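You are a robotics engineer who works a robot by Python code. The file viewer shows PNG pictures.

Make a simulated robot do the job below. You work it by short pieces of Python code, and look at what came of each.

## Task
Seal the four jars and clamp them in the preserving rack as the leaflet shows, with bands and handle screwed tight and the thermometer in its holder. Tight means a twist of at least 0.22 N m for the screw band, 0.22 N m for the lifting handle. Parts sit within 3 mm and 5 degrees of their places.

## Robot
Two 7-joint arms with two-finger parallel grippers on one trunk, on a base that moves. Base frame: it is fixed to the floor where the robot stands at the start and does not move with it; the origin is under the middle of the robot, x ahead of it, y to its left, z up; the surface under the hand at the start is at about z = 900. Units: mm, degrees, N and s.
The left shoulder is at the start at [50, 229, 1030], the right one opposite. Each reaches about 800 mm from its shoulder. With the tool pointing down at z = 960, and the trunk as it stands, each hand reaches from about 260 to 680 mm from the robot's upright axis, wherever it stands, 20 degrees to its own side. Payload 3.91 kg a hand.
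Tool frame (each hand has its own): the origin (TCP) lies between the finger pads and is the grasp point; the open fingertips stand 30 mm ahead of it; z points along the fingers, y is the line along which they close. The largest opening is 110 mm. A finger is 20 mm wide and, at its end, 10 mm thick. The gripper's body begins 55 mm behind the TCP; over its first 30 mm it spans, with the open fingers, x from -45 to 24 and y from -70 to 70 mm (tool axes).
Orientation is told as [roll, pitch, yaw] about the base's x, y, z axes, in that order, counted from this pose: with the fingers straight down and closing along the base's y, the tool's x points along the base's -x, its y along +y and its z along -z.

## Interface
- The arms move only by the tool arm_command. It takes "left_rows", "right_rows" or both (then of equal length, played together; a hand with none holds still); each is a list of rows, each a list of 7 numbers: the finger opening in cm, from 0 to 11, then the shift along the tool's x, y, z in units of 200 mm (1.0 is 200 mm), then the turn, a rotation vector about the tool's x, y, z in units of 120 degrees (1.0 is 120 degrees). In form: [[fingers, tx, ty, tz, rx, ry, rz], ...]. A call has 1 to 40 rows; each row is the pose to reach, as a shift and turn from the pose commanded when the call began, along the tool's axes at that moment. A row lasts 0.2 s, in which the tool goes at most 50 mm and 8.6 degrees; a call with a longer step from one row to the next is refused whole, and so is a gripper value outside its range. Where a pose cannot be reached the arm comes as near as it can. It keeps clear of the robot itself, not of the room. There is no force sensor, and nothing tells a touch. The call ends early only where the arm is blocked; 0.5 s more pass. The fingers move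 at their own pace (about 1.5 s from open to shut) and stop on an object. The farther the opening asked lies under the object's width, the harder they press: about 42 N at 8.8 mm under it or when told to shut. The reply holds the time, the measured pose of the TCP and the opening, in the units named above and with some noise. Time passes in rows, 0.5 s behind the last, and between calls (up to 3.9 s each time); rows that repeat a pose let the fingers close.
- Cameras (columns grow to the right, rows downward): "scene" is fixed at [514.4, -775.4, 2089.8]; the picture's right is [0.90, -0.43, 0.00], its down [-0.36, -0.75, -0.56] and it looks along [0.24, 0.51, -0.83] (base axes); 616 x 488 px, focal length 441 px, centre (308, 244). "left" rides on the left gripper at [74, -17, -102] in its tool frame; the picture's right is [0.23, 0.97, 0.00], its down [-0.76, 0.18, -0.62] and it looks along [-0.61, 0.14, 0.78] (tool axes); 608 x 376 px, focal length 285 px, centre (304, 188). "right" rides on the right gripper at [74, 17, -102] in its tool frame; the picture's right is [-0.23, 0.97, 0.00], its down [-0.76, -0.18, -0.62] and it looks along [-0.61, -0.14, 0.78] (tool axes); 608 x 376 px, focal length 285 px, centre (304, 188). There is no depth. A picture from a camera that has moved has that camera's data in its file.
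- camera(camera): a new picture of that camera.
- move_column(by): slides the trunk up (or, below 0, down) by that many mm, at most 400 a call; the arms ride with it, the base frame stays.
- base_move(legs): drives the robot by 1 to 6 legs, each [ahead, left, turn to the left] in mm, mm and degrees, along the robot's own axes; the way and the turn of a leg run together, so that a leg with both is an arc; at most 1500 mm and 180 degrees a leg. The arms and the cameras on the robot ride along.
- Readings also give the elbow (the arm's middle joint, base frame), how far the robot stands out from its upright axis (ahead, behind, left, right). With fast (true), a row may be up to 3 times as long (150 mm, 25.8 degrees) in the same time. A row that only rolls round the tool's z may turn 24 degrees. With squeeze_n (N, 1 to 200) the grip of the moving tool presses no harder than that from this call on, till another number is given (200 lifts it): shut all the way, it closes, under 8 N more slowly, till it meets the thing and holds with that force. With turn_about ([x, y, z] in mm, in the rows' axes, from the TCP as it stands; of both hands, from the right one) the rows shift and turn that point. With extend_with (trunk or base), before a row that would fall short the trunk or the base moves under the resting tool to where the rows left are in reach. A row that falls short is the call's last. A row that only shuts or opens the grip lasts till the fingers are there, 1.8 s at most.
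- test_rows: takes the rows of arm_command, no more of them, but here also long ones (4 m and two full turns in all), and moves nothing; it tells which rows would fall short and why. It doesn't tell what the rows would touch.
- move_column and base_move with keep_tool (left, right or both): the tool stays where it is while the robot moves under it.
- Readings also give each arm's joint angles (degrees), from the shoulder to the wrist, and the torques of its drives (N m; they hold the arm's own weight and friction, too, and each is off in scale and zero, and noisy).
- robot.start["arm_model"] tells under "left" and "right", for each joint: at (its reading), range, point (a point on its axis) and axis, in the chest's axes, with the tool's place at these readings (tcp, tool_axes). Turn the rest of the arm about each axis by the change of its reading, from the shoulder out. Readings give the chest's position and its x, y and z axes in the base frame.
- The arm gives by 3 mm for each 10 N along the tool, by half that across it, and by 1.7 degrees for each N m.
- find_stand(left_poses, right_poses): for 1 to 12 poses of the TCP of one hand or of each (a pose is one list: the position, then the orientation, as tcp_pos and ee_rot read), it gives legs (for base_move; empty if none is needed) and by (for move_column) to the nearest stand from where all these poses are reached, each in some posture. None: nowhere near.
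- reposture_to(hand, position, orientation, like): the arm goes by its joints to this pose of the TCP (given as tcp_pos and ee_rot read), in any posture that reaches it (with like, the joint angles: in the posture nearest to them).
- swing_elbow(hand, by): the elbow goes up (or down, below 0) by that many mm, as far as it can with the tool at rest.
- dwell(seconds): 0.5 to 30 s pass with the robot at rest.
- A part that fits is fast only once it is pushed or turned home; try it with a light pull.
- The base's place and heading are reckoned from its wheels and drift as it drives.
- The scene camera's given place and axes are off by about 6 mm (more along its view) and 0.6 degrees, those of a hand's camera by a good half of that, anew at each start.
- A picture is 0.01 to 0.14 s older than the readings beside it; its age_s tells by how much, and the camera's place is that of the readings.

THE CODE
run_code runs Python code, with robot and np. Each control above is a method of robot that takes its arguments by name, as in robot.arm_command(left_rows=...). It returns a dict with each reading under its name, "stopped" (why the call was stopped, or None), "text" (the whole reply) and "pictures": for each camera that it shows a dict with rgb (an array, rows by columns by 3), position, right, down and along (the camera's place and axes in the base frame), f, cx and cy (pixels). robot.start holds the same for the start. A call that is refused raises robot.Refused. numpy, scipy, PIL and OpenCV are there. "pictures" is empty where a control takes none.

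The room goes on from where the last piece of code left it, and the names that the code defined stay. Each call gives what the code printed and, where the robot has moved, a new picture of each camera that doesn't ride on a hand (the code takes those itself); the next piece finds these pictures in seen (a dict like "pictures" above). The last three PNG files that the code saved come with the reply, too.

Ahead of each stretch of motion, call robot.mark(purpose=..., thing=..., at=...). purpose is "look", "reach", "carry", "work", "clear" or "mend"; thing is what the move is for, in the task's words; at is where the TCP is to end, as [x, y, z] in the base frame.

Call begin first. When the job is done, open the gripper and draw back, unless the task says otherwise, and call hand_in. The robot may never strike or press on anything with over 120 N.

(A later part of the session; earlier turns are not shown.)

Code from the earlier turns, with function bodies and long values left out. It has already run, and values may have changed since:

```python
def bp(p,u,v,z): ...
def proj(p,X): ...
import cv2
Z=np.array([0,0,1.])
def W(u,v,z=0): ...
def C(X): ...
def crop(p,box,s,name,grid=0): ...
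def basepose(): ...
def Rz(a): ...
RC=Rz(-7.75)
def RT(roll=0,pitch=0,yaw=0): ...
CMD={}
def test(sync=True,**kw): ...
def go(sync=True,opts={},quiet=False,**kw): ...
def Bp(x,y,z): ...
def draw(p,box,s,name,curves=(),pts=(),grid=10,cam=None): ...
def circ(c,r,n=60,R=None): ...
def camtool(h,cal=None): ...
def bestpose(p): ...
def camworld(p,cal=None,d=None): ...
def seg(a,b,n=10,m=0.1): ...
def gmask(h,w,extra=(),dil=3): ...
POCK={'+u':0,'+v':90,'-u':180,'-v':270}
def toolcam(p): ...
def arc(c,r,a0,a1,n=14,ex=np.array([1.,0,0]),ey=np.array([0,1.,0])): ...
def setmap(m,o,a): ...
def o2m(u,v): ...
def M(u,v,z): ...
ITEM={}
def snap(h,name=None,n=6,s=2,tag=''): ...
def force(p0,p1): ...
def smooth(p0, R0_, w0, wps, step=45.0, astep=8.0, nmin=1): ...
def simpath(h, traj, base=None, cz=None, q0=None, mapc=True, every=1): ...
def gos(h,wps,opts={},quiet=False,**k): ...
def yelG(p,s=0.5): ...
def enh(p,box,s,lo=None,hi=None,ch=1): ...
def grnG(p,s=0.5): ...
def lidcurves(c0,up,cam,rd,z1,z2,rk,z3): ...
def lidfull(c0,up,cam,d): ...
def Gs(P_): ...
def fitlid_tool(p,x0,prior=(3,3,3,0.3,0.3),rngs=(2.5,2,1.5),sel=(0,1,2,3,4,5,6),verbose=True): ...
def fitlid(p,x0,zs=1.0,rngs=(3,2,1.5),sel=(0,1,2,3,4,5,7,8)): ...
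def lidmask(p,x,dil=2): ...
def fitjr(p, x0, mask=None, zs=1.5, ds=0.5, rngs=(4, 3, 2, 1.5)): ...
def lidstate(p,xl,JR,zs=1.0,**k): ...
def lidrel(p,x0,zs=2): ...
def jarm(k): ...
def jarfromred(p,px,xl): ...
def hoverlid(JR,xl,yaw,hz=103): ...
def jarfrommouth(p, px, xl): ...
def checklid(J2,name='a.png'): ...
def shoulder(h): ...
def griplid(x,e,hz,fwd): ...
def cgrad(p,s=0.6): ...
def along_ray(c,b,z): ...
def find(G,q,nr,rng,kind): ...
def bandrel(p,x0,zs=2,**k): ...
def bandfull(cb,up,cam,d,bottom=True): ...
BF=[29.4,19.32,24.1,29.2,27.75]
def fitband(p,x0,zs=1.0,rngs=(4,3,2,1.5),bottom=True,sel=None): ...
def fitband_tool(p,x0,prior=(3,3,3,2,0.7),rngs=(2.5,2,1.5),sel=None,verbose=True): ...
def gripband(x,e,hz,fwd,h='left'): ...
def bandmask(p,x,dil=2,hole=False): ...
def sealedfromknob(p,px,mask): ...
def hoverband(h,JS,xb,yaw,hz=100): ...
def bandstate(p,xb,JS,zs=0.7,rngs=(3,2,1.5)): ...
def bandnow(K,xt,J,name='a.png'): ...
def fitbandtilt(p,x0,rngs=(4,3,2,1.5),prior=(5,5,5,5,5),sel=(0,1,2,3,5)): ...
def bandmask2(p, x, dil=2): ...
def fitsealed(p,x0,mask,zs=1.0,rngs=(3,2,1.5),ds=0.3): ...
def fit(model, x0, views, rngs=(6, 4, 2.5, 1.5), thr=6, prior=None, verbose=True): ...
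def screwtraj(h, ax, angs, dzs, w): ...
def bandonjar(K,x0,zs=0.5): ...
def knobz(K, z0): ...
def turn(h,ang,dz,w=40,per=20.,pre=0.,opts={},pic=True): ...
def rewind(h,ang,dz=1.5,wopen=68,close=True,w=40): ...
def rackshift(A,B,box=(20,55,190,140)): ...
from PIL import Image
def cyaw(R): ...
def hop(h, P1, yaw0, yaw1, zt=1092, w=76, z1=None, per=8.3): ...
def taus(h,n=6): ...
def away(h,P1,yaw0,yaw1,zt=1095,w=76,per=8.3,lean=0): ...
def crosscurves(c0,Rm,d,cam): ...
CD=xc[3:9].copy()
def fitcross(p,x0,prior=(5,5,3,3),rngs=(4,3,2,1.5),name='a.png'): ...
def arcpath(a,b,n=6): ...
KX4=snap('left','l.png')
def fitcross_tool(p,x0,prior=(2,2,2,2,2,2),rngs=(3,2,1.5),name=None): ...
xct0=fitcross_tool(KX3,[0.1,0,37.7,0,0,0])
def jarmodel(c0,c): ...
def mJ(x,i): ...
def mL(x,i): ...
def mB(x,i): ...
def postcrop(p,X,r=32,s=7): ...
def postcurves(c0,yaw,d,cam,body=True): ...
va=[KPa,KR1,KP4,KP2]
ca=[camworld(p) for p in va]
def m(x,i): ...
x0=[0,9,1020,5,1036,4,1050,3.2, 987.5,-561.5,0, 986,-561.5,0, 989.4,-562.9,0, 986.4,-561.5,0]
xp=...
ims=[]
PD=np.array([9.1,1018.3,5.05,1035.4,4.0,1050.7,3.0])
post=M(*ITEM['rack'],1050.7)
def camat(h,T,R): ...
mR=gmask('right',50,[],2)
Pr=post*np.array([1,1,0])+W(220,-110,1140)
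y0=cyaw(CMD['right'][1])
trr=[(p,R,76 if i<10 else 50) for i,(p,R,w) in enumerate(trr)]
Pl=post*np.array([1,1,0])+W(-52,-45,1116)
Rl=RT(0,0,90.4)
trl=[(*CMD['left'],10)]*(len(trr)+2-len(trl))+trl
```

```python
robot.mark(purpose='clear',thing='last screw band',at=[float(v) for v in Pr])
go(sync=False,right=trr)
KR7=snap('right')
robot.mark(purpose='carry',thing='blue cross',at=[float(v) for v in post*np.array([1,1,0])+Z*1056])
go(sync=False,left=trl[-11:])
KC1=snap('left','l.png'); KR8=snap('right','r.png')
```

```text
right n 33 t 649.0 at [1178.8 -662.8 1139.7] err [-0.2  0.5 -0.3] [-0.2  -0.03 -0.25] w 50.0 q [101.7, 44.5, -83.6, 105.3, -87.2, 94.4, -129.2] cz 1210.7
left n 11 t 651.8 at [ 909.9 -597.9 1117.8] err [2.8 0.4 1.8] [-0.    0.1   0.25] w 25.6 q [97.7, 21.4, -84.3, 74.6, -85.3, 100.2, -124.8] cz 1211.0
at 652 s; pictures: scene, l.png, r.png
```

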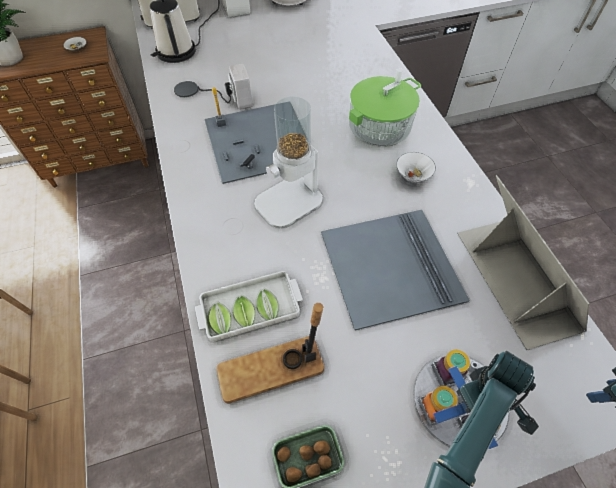

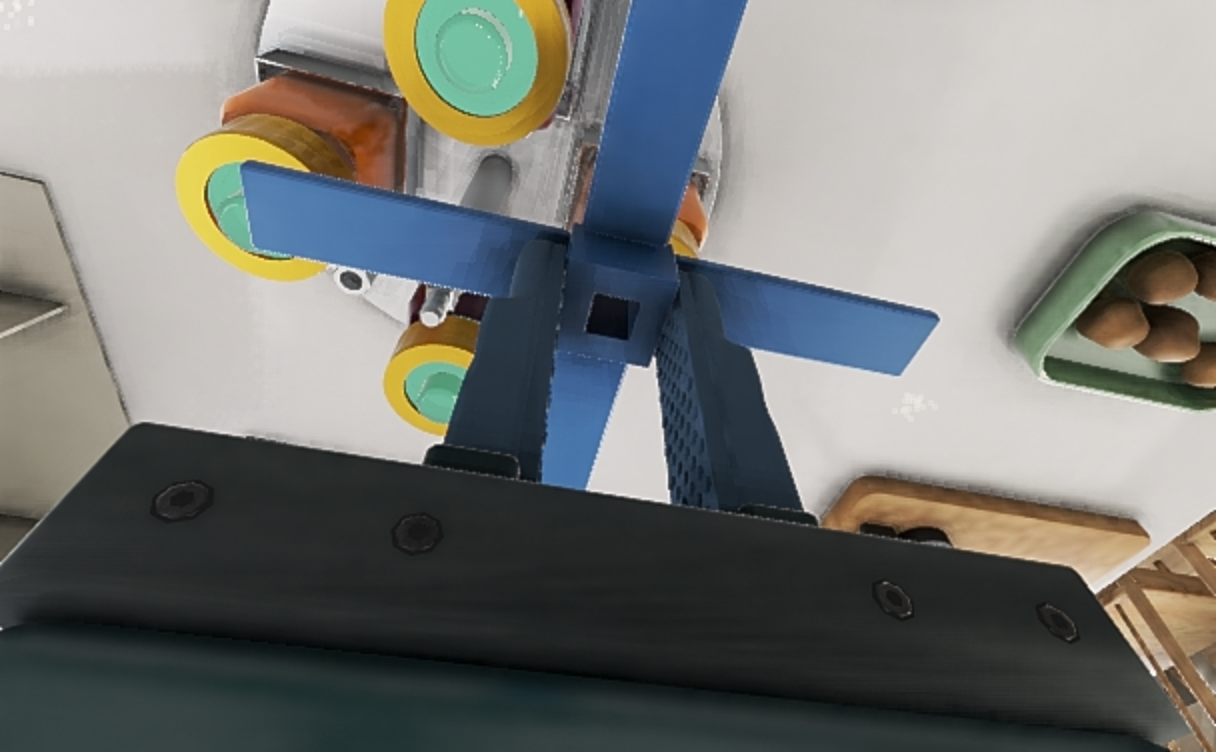

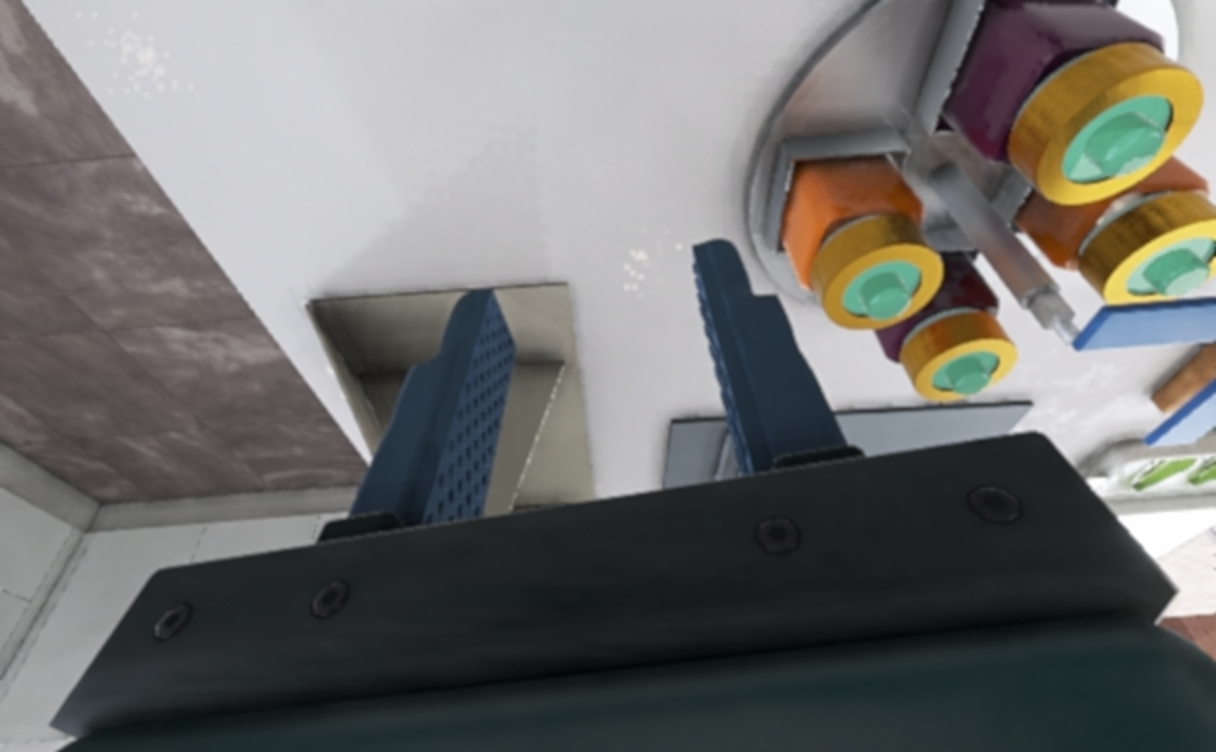

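```python
def crossmask(p,x=xct0,dil=2):
    c=toolcam(p); m=np.zeros((376,608),np.uint8); L,w,t,a,H,s=CD; Rt=np.diag([-1.,1,-1]); c0=np.array(x[:3])
    for hx,hy,hz in((L,w,t),(w,L,t),(a,a,H)):
        P=np.array([c0+Rt@np.array([i*hx,j*hy,k]) for i in(1,-1) for j in(1,-1) for k in(0,hz)])
        cv2.fillConvexPoly(m,cv2.convexHull(np.round(proj(c,P)-0.5).astype(np.int32)),1)
    return cv2.dilate(m,np.ones((2*dil+1,2*dil+1),np.uint8))>0
c=camworld(KC1); mk=gmask('left',KC1['w'],[],1)|crossmask(KC1); G=cgrad(KC1)
print(C(bp(c,215,159,1050.7)))
def postsimple(x,c):
    c0=W(x[0],x[1],0); ex=c['position']-c0; ex[2]=0; D=np.linalg.norm(ex); ex/=D; ey=np.cross(Z,ex)
    sil=lambda rr,h0,h1,sg,n=8:(seg(c0+Z*h0+rr*(sg*ey*np.sqrt(1-(rr/D)**2)+ex*rr/D),c0+Z*h1+rr*(sg*ey*np.sqrt(1-(rr/D)**2)+ex*rr/D),n),'edge')
    return [sil(4,1039+x[2],1049+x[2],1),sil(4,1039+x[2],1049+x[2],-1),(circ(c0+Z*(1050.7+x[2]),3,16),'edge'),sil(9.1,912,960,1,12),sil(9.1,912,960,-1,12)]
X=C(bp(c,215,159,1050.7))
xq=fit(lambda x,i:postsimple(x,c),[X[0],X[1],0],[(c,G,mk)],rngs=(2,1.5,1.5),thr=6,prior=[3,3,1.5])
cvs=[P for P,k in postsimple(xq,c)]; BB={}
for k in ['-v','+u','+v']:
    b0=np.array(xq[:2])+Rz(POCK[k]+0.4)[:2,:2]@[74.2,0]
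    mb=lambda x,i:[bandfull(W(*x),Z,c,BF)[j] for j in ((1,2,3) if k=='-v' else (0,1,2,3))]
    BB[k]=fit(mb,[b0[0],b0[1],982.3],[(c,G,mk)],rngs=(3,2,1.5),thr=8,prior=[4,4,0.7]); cvs+=[P for P,kk in mb(BB[k],0)]
    print(k,(BB[k][:2]-xq[:2]).round(1))
draw(c,(80,0,370,225),4,'a.png',cvs)
d=BB['+v']-BB['-v']; print(np.degrees(np.arctan2(d[1],d[0])))
```

```text
[ 961.88746528 -551.59591286 1050.7       ]
fit [ 961.58 -551.46    0.69] n 41 of 57 med 0.26 inl 0.98
fit [ 961.27 -626.8   982.18] n 60 of 80 med 0.26 inl 1.0
-v [ -0.3 -75.3]
fit [1036.63 -551.69  981.33] n 62 of 106 med 0.21 inl 0.97
+u [75.1 -0.2]
fit [ 961.54 -477.36  982.07] n 43 of 106 med 0.17 inl 0.95
+v [-0.  74.1]
89.89779202928324
at 652 s; pictures: a.png
```

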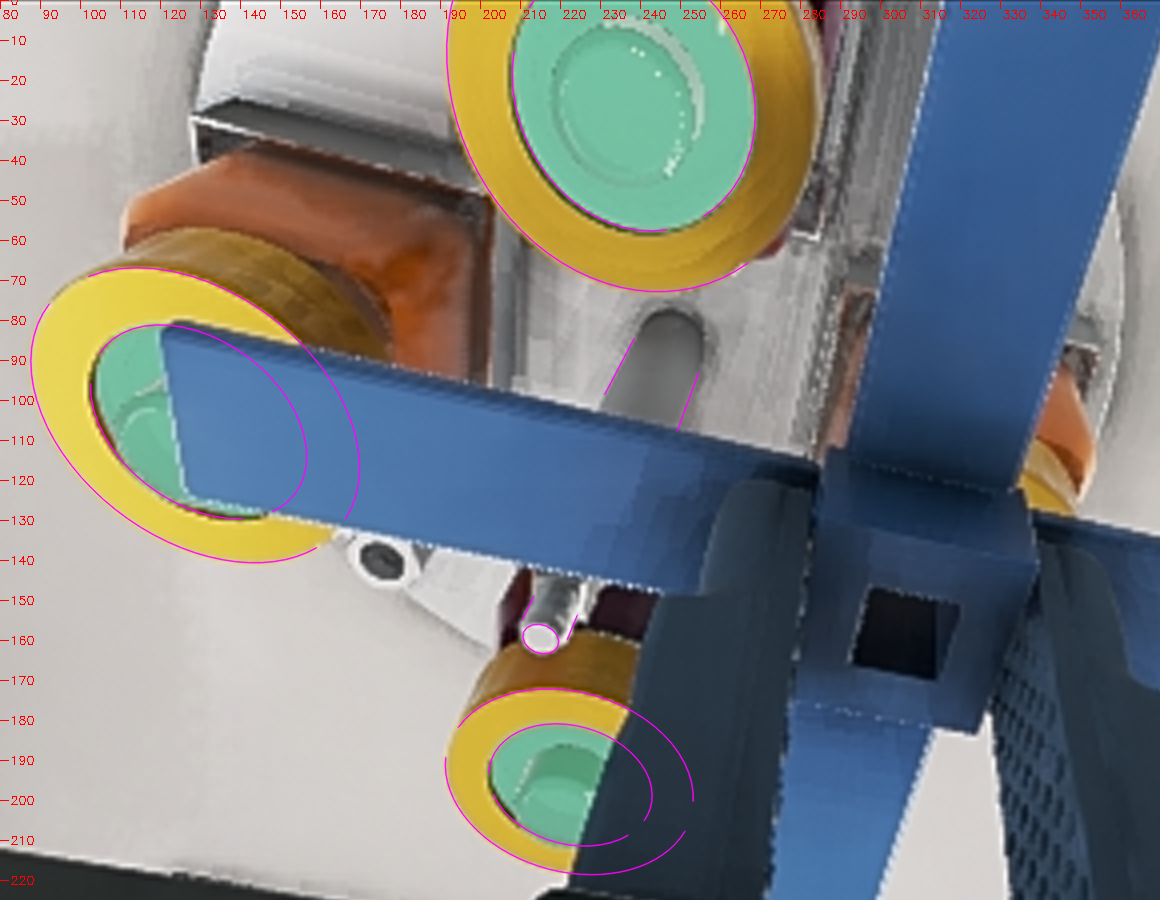

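```python
p0,R0c=CMD['left']; T,R=bestpose(KC1); terr=T-p0; print(C(terr),cyaw(R))
Rl=RT(0,0,89.7); Pt=W(961.5,-551.6,1056.5)-Rl@xct0[:3]; P=Pt-terr*np.array([0.7,0.7,0.5])
gos('left',[dict(p=P+W(-12,-11,12),R=Rl,step=25),dict(p=P,step=10)])
KC2=snap('left','l.png'); KR9=snap('right')
crop(KR9,(470,110,608,220),8,'b.png',10)
```

```text
[2.60445183 0.69405302 1.08861047] 90.60602372842526
left n 5 t 653.8 at [ 959.9 -551.7 1095.1] err [0.2 0.2 1.5] [ 0.1  -0.2  -0.05] w 25.6 q [95.9, 7.0, -86.1, 52.8, -88.1, 97.1, -133.6] cz 1211.0
at 654 s; pictures: scene, l.png, b.png
```

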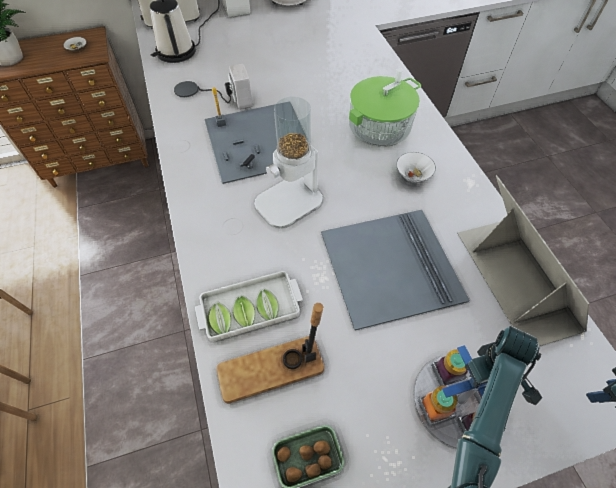

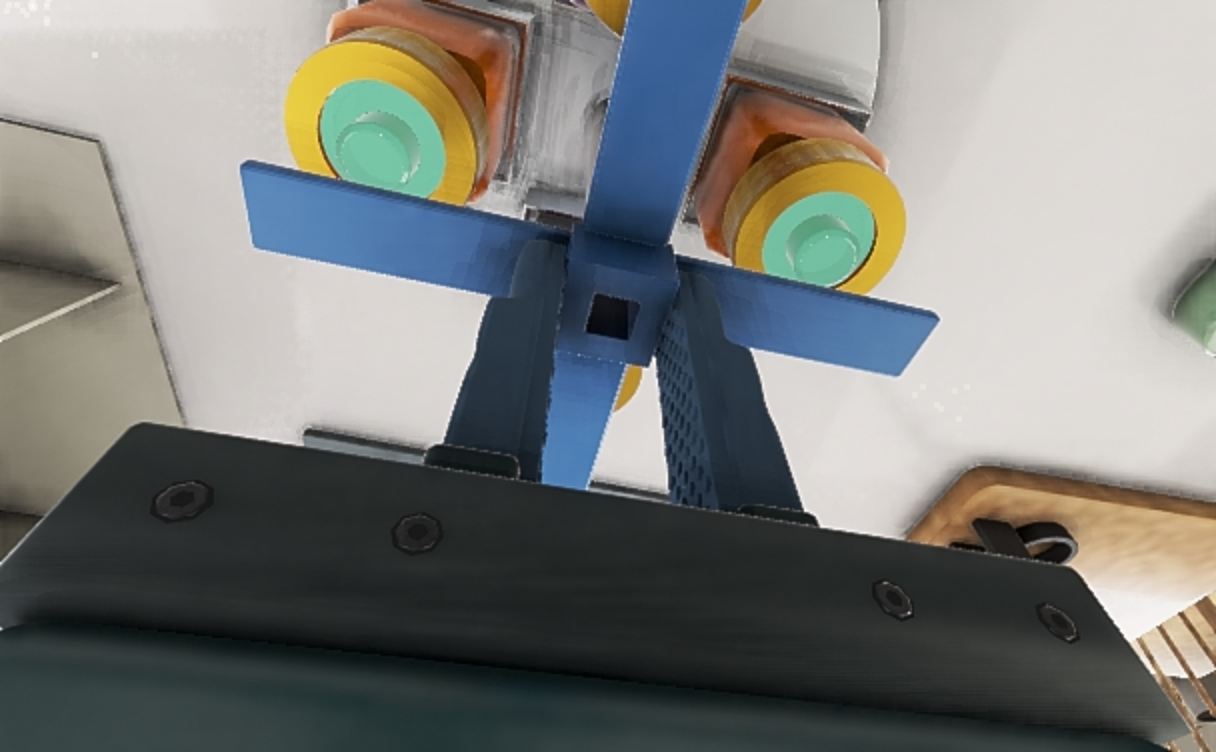

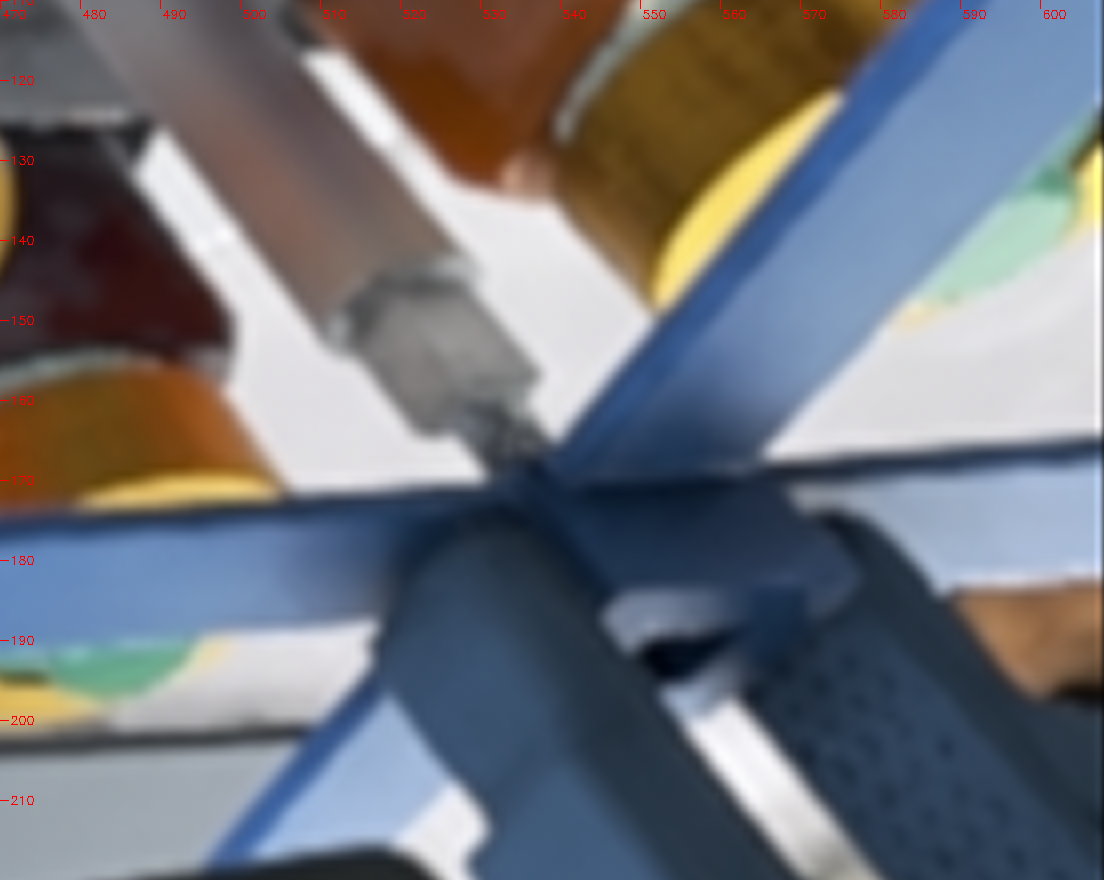

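```python
def crossrel(K,zb=982.0,name='a.png'):
    c=camworld(K); mk=gmask('left',K['w'],[],1)|crossmask(K); G=cgrad(K); B={}; cvs=[]
    for k in ['+u','-u']:
        b0=np.array(xq[:2])+Rz(POCK[k])[:2,:2]@[74.6,0]
        mb=lambda x,i:[bandfull(W(*x),Z,c,BF)[j] for j in (0,1,2,3)]
        B[k]=fit(mb,[b0[0],b0[1],zb],[(c,G,mk)],rngs=(3,2,1.5),thr=8,prior=[4,4,0.7]); cvs+=[P for P,kk in mb(B[k],0)]
    T,R=bestpose(K); X=C(T+R@xct0[:3]); mid=(B['+u']+B['-u'])/2; d=B['+u']-B['-u']
    print('cross',X.round(2),'rel mid',(X-mid).round(2),'rel +u band',(X-B['+u']).round(2),'(want',(xq[:2]-BB['+u'][:2]).round(2),') line',np.degrees(np.arctan2(d[1],d[0])).round(2),'len',np.hypot(*d[:2]).round(1),'yaw',round(cyaw(R),2))
    if name: draw(c,(110,0,500,260),3,name,cvs)
    return X,B
X,B=crossrel(KC2)
c=camworld(KR9); G=cgrad(KR9); mR=gmask('right',KR9['w'],[],1)
def mP(x,i):
    d=PD.copy(); d[[1,3,5]]+=x[2]; L=postcurves(W(x[0],x[1],0),0,d,c); return L[3:]
xr=fit(mP,[959,-553.3,0.5],[(c,G,mR)],rngs=(2,1.5),thr=6,prior=[3,3,2])
def mC(x,i): return crosscurves(W(*x[:3]),RC@Rz(x[3]),CD,c)
def mC(x,i):
    L,w,t,a,H,s=CD; Rm=RC@Rz(x[3]); P=lambda *v:W(*x[:3])+Rm@np.array(v); S=lambda A,B,n=12:(np.linspace(A,B,n),'edge')
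    return [S(P(20,-w,0),P(85,-w,0)),S(P(35,w,t),P(85,w,t)),S(P(w,-20,0),P(w,-60,0)),S(P(-w,-22,t),P(-w,-50,t)),S(P(w,30,0),P(w,85,0)),S(P(-25,-w,0),P(-50,-w,0))]
xcr=fit(mC,[958,-553.3,1057.5,-0.3],[(c,G,mR)],rngs=(3,2,1.5),thr=6,prior=[3,3,2,1])
ex=C(c['position'])-np.r_[xr[:2],0]; ex[2]=0; ex/=np.linalg.norm(ex); ey=np.cross(Z,ex); dd=xcr[:3]-[xr[0],xr[1],1050.7+xr[2]]; print('cross rel post top',dd.round(2),'across',(dd@ey).round(2),ey.round(2))
draw(c,(430,110,608,220),7,'b.png',[P for P,k in mP(xr,0)+mC(xcr,0)])
```

```text
fit [1035.03 -552.34  981.05] n 69 of 106 med 0.31 inl 0.9
fit [ 885.85 -552.25  981.01] n 68 of 106 med 0.33 inl 0.93
cross [ 960.42 -551.62 1055.64] rel mid [-0.02  0.67 74.61] rel +u band [-74.61   0.72  74.59] (want [-75.05   0.22] ) line -0.04 len 149.2 yaw 89.61
fit [ 955.73 -548.61   -1.54] n 70 of 84 med 0.3 inl 0.91
fit [ 959.36 -550.51 1057.07   -0.26] n 45 of 72 med 0.08 inl 0.96
cross rel post top [ 3.63 -1.9   7.92] across 1.12 [ 0.69  0.73 -0.  ]
at 654 s; pictures: a.png, b.png
```

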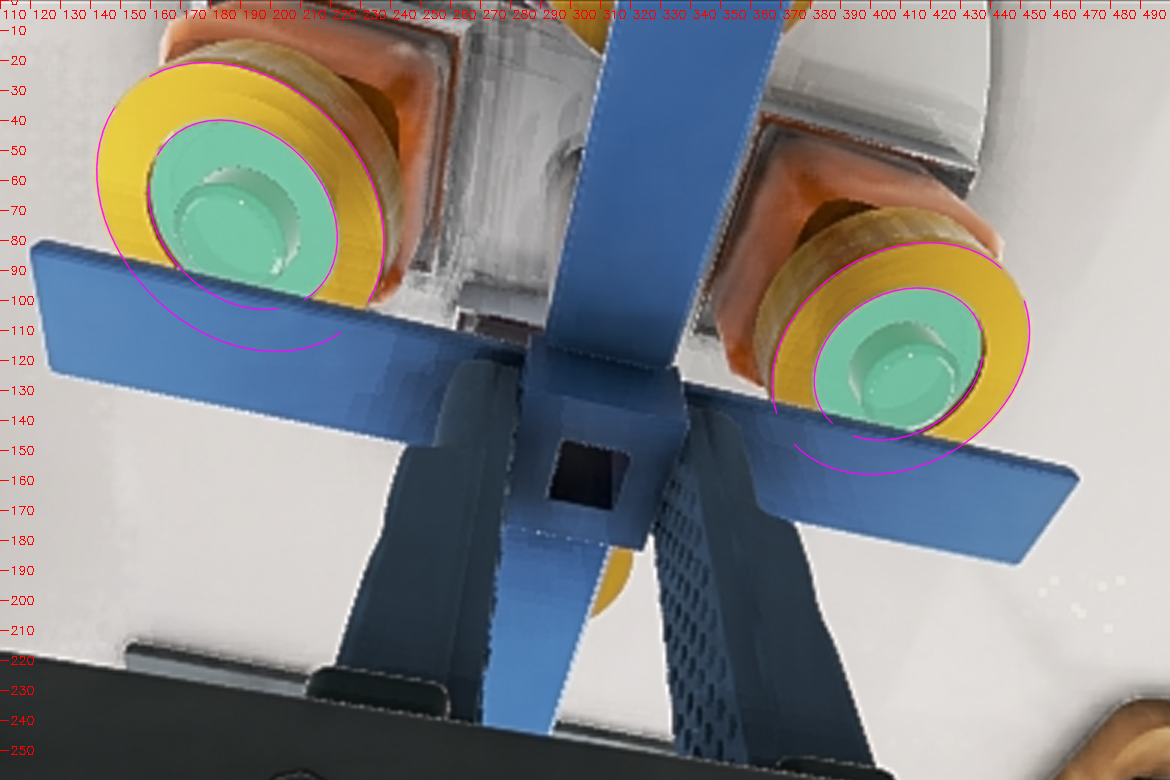

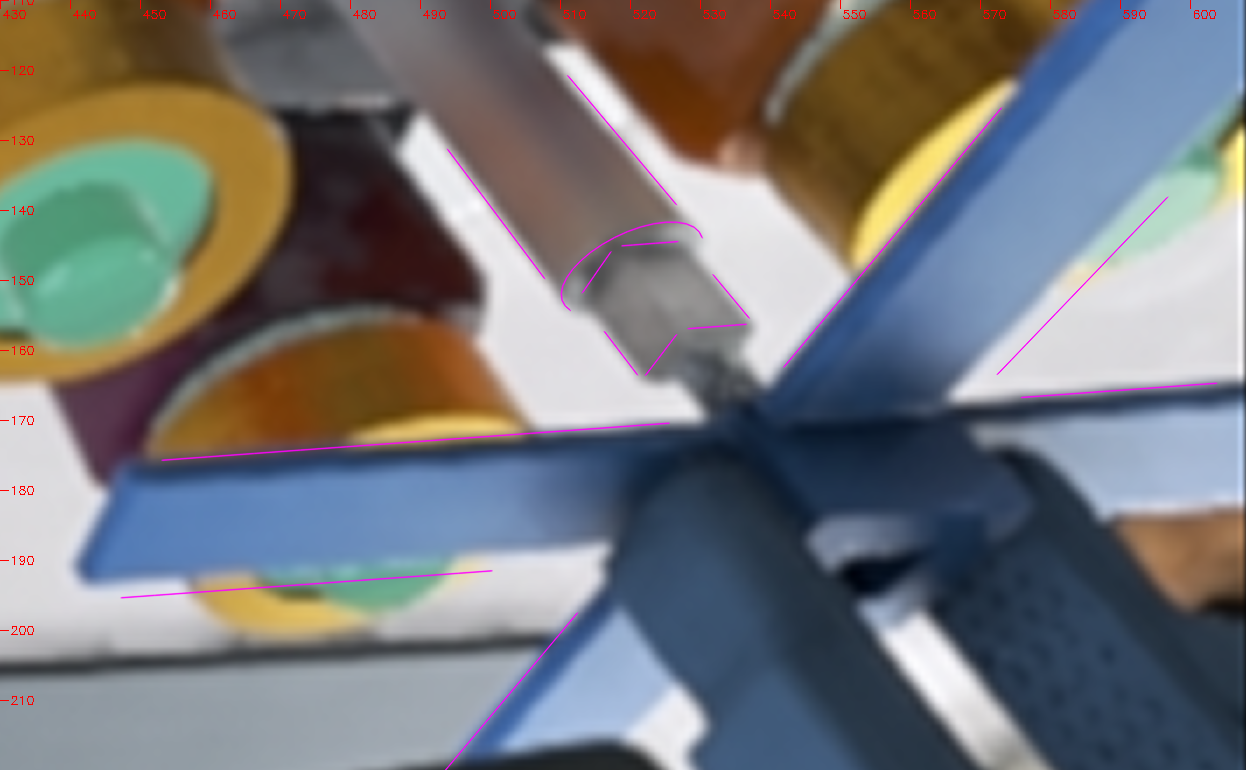

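```python
p0,R0c=CMD['left']
go(sync=False,left=[dict(p=p0+W(-0.4,-0.7,-3),R=RT(0,0,89.85),n=1),dict(p=p0+W(-0.4,-0.7,-17.5),n=3)])
KC3=snap('left','l.png'); print('force',force(KC2,KC3)); X,B=crossrel(KC3,981.2,name=None)
crop(KC3,(265,105,345,195),9,'a.png',10)
```

```text
left n 4 t 654.9 at [ 960.7 -553.  1075. ] err [ 1.5 -0.4 -1.1] [ 0.1 -0.2 -0.2] w 25.6 q [94.4, 7.6, -86.7, 54.3, -88.7, 95.5, -132.8] cz 1211.0
force [ 1.2  1.1 -1.3]
fit [1034.7  -552.44  980.02] n 52 of 106 med 0.41 inl 0.87
fit [ 886.86 -552.39  980.12] n 51 of 106 med 0.42 inl 0.84
cross [ 961.16 -552.86 1037.53] rel mid [ 0.38 -0.45 57.46] rel +u band [-73.54  -0.42  57.51] (want [-75.05   0.22] ) line -0.02 len 147.8 yaw 89.61
at 655 s; pictures: scene, l.png, a.png
```

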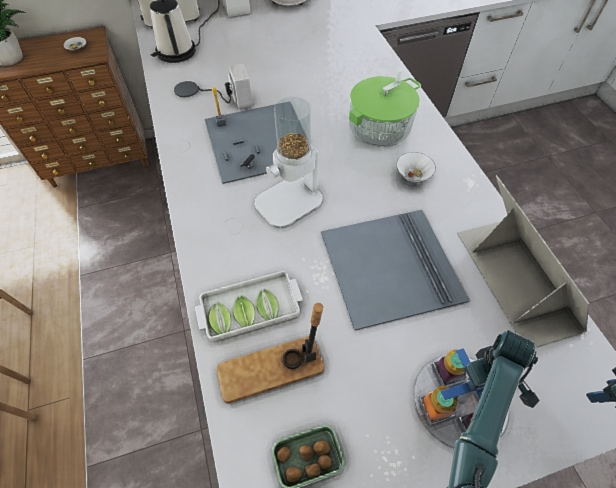

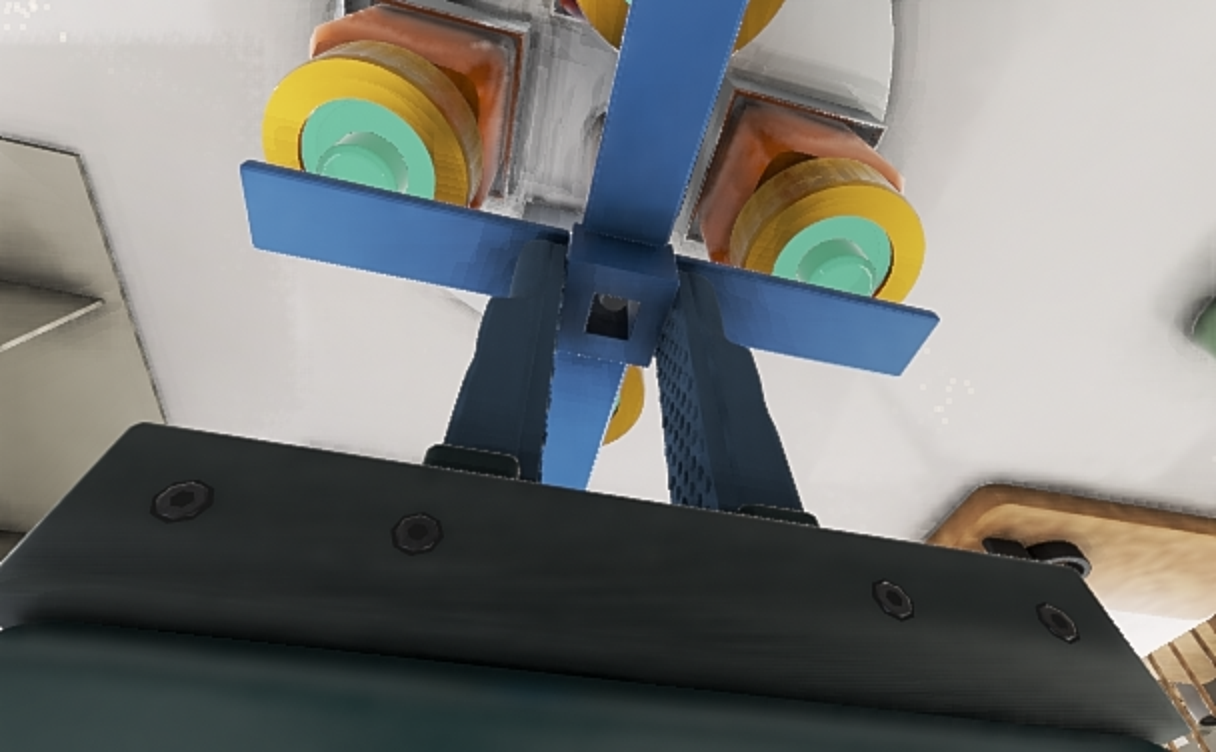

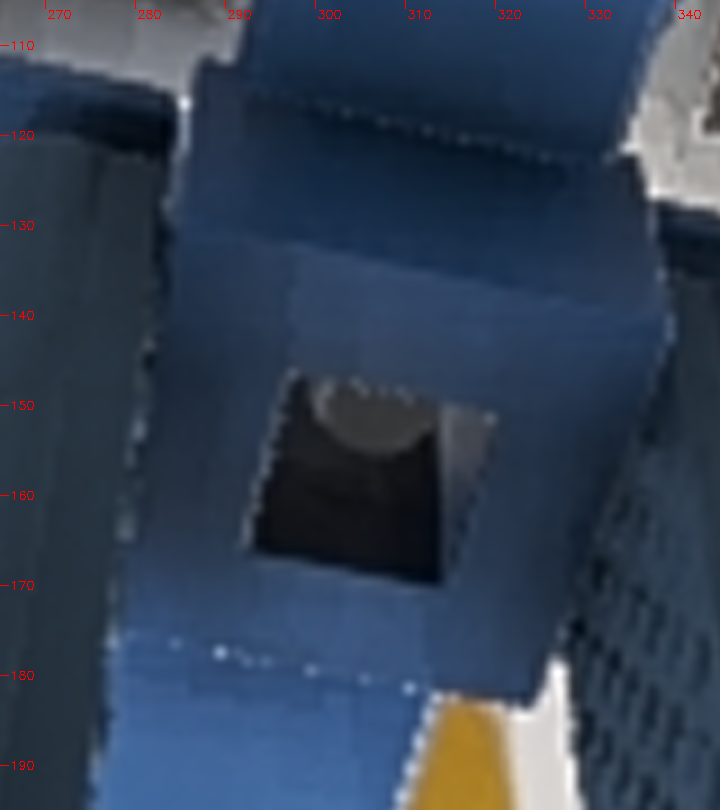

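```python
ct=toolcam(KC3); print(proj(ct,np.array([0.15,0,24.4])), proj(ct,np.array([1.15,0,24.4])), proj(ct,np.array([0.15,1,24.4])))
p0,R0c=CMD['left']
go(sync=False,left=[dict(p=p0+W(-0.3,0.2,-5),n=2),dict(p=p0+W(-0.3,0.2,-21.5),n=3)])
KC4=snap('left','l.png'); print('force',force(KC2,KC4),force(KC3,KC4)); KR10=snap('right')
crop(KC4,(265,105,345,205),8,'a.png',10); crop(KR10,(400,40,608,220),5,'b.png',10)
```

```text
[306.19819009 150.45572535] [306.67392562 148.75629746] [308.15694995 150.85801652]
left n 5 t 656.3 at [ 961.9 -552.5 1058.5] err [ 2.9 -0.1  3.9] [ 0.4 -0.1 -0.3] w 25.6 q [92.7, 8.1, -87.4, 55.3, -89.7, 93.7, -132.4] cz 1212.6
force [-0.9  0.4  7.6] [-2.1 -0.7  9. ]
at 656 s; pictures: scene, l.png, a.png, b.png
```

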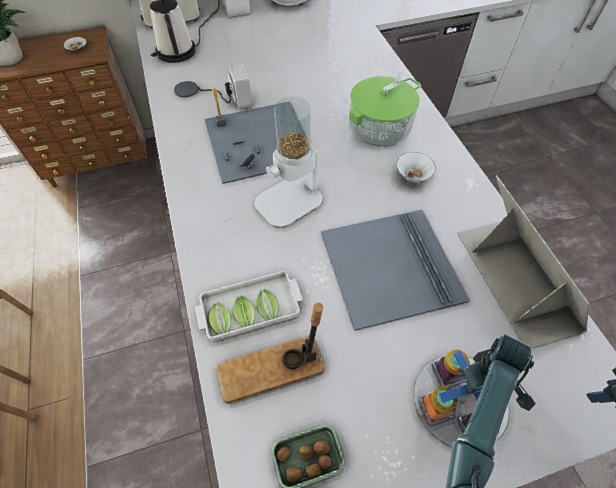

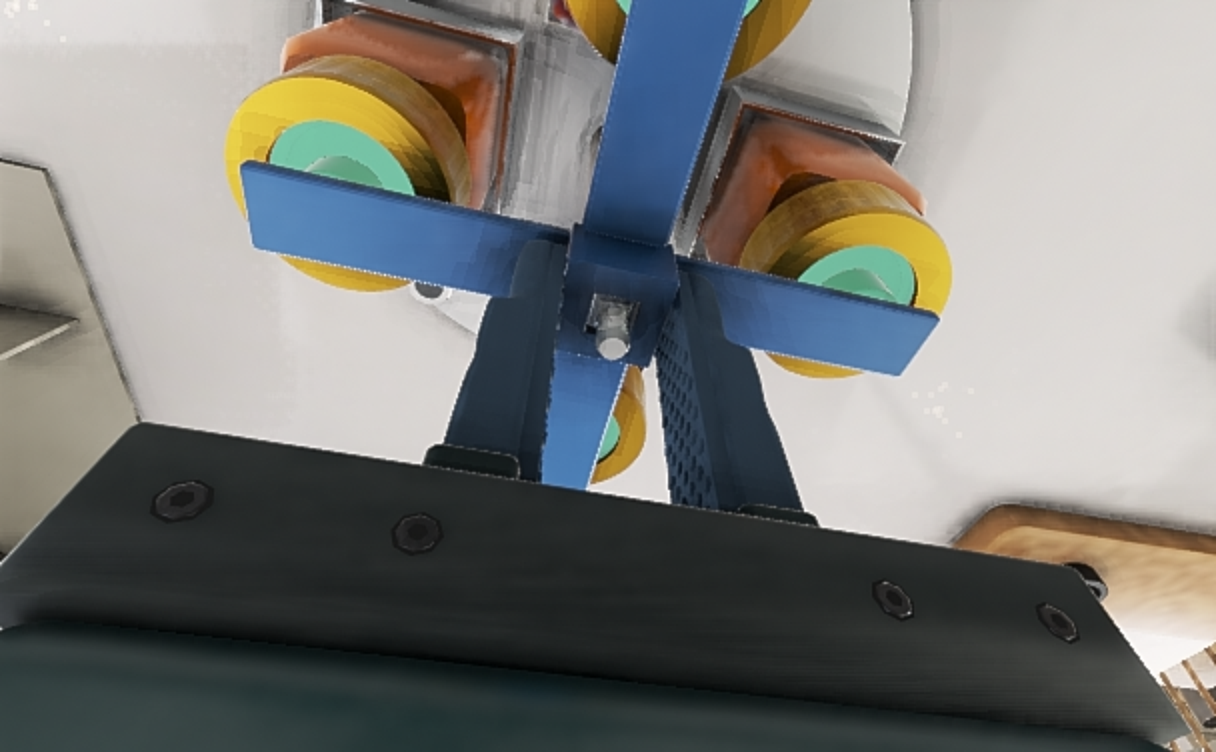

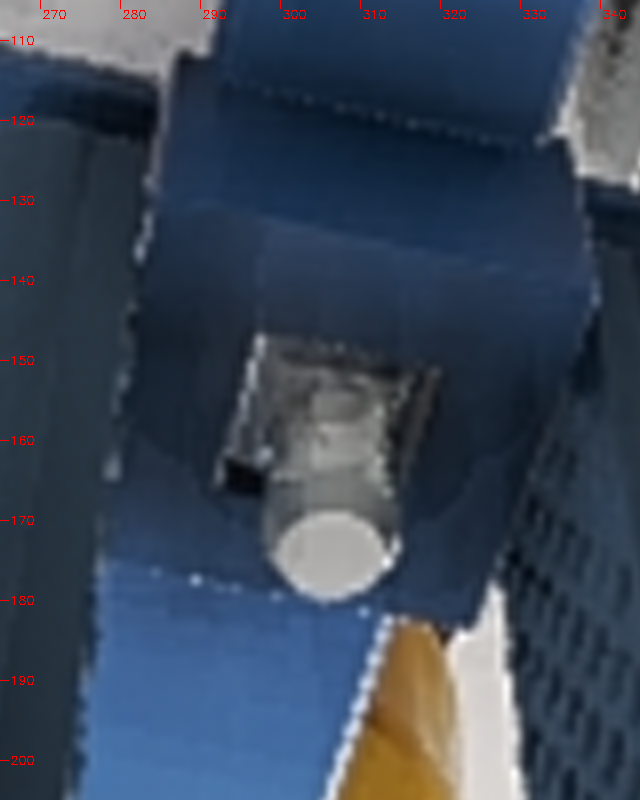

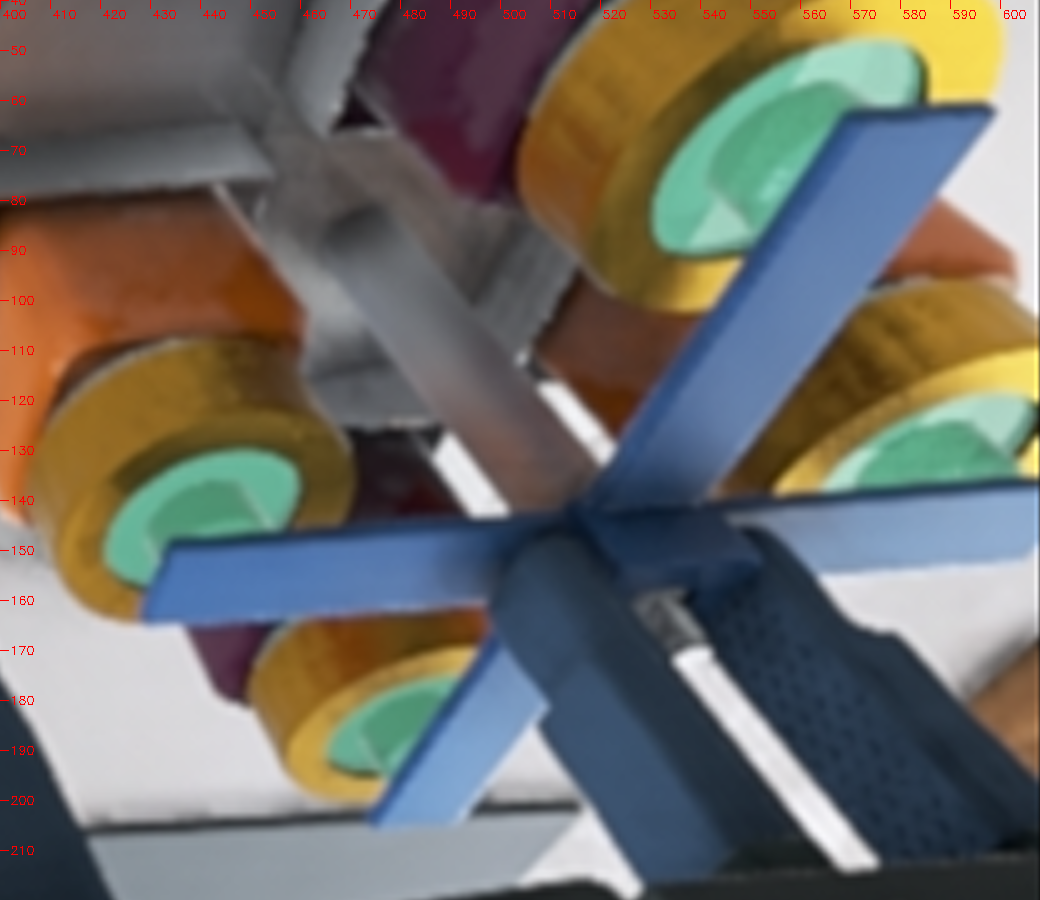

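```python
ct=toolcam(KC4)
for z in (3,4,5,6,7,8): print(z,proj(ct,np.array([0.15,0,z])).round(1))
xs=fit(lambda x,i:[(arc(np.array(x),3.0,0,360,20,np.array([1.,0,0]),np.array([0,1.,0])),'edge')],[0.15,0,6],[(ct,cgrad(KC4),np.zeros((376,608),bool))],rngs=(2,1.5),thr=6,prior=[0.3,0.5,3])
X,B=crossrel(KC4,981.2,name='a.png')
# refit cross size: the bottom edges as seen against the white counter
def mT(x,i):
    L,w,t,a,H,s=CD; S=lambda A,B,n=12:(np.linspace(A,B,n),'edge')
    return [S([w,-85,x[0]],[w,-40,x[0]]),S([w,40,x[0]],[w,85,x[0]])]
print(fit(mT,[37.0],[(toolcam(KX4),cgrad(KX4),np.zeros((376,608),bool))],rngs=(2,1.5),thr=6))
```

```text
3 [306.4 176.1]
4 [306.4 174.7]
5 [306.4 173.4]
6 [306.3 172.1]
7 [306.3 170.8]
8 [306.3 169.5]
fit [0.1  0.03 4.18] n 18 of 20 med 0.12 inl 1.0
fit [1035.79 -551.41  981.74] n 60 of 106 med 0.23 inl 0.97
fit [ 886.22 -551.18  981.37] n 49 of 106 med 0.24 inl 0.98
cross [ 961.4  -552.88 1020.92] rel mid [ 0.4  -1.58 39.36] rel +u band [-74.39  -1.47  39.18] (want [-75.05   0.22] ) line -0.09 len 149.6 yaw 89.59
fit [35.49] n 24 of 24 med 0.18 inl 1.0
[35.4925307]
at 656 s; pictures: a.png
```

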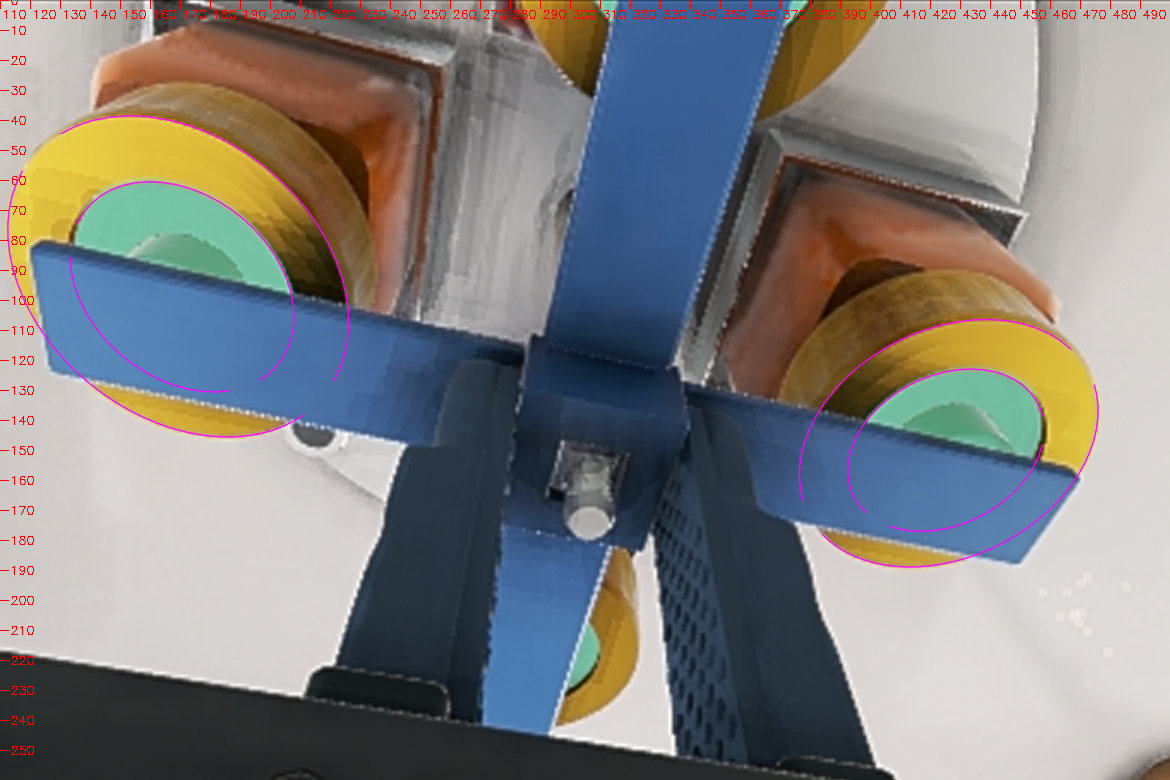

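```python
p0,R0c=CMD['left']; hb=basepose()[2]+7.75
Pc=Bp(410,235,1165)
robot.mark(purpose='clear',thing='blue cross',at=[float(v) for v in Pc])
tr=[(p0+Z*2,R0c,44)]*2+smooth(p0+Z*2,R0c,44,[dict(p=p0+Z*45,step=25)])
go(sync=False,left=tr[:2])
KC5=snap('left')
wps=[dict(p=p0+Z*48,step=30),dict(p=(p0+Pc)/2+Z*35,R=RT(0,-3,hb-4)),dict(p=Pc,R=RT(0,-6,hb-10))]
gos('left',wps)
KC6=snap('left','l.png'); KR11=snap('right')
crop(KC5,(265,105,345,205),8,'a.png',10); crop(KR11,(400,40,608,220),5,'b.png',10)
```

```text
left n 2 t 656.9 at [ 960.1 -553.5 1056.8] err [ 1.1 -1.   0.2] [0.  0.2 0.1] w 43.5 q [92.6, 8.0, -87.5, 55.1, -89.6, 93.9, -132.3] cz 1212.3
left n 9 t 659.1 at [ 773.9 -719.3 1163.5] err [-0.4 -1.5 -1.5] [ 0.29 -0.06 -0.  ] w 43.5 q [102.2, 55.8, -77.1, 113.7, -78.9, 103.8, -130.3] cz 1210.9
at 659 s; pictures: scene, l.png, a.png, b.png
```

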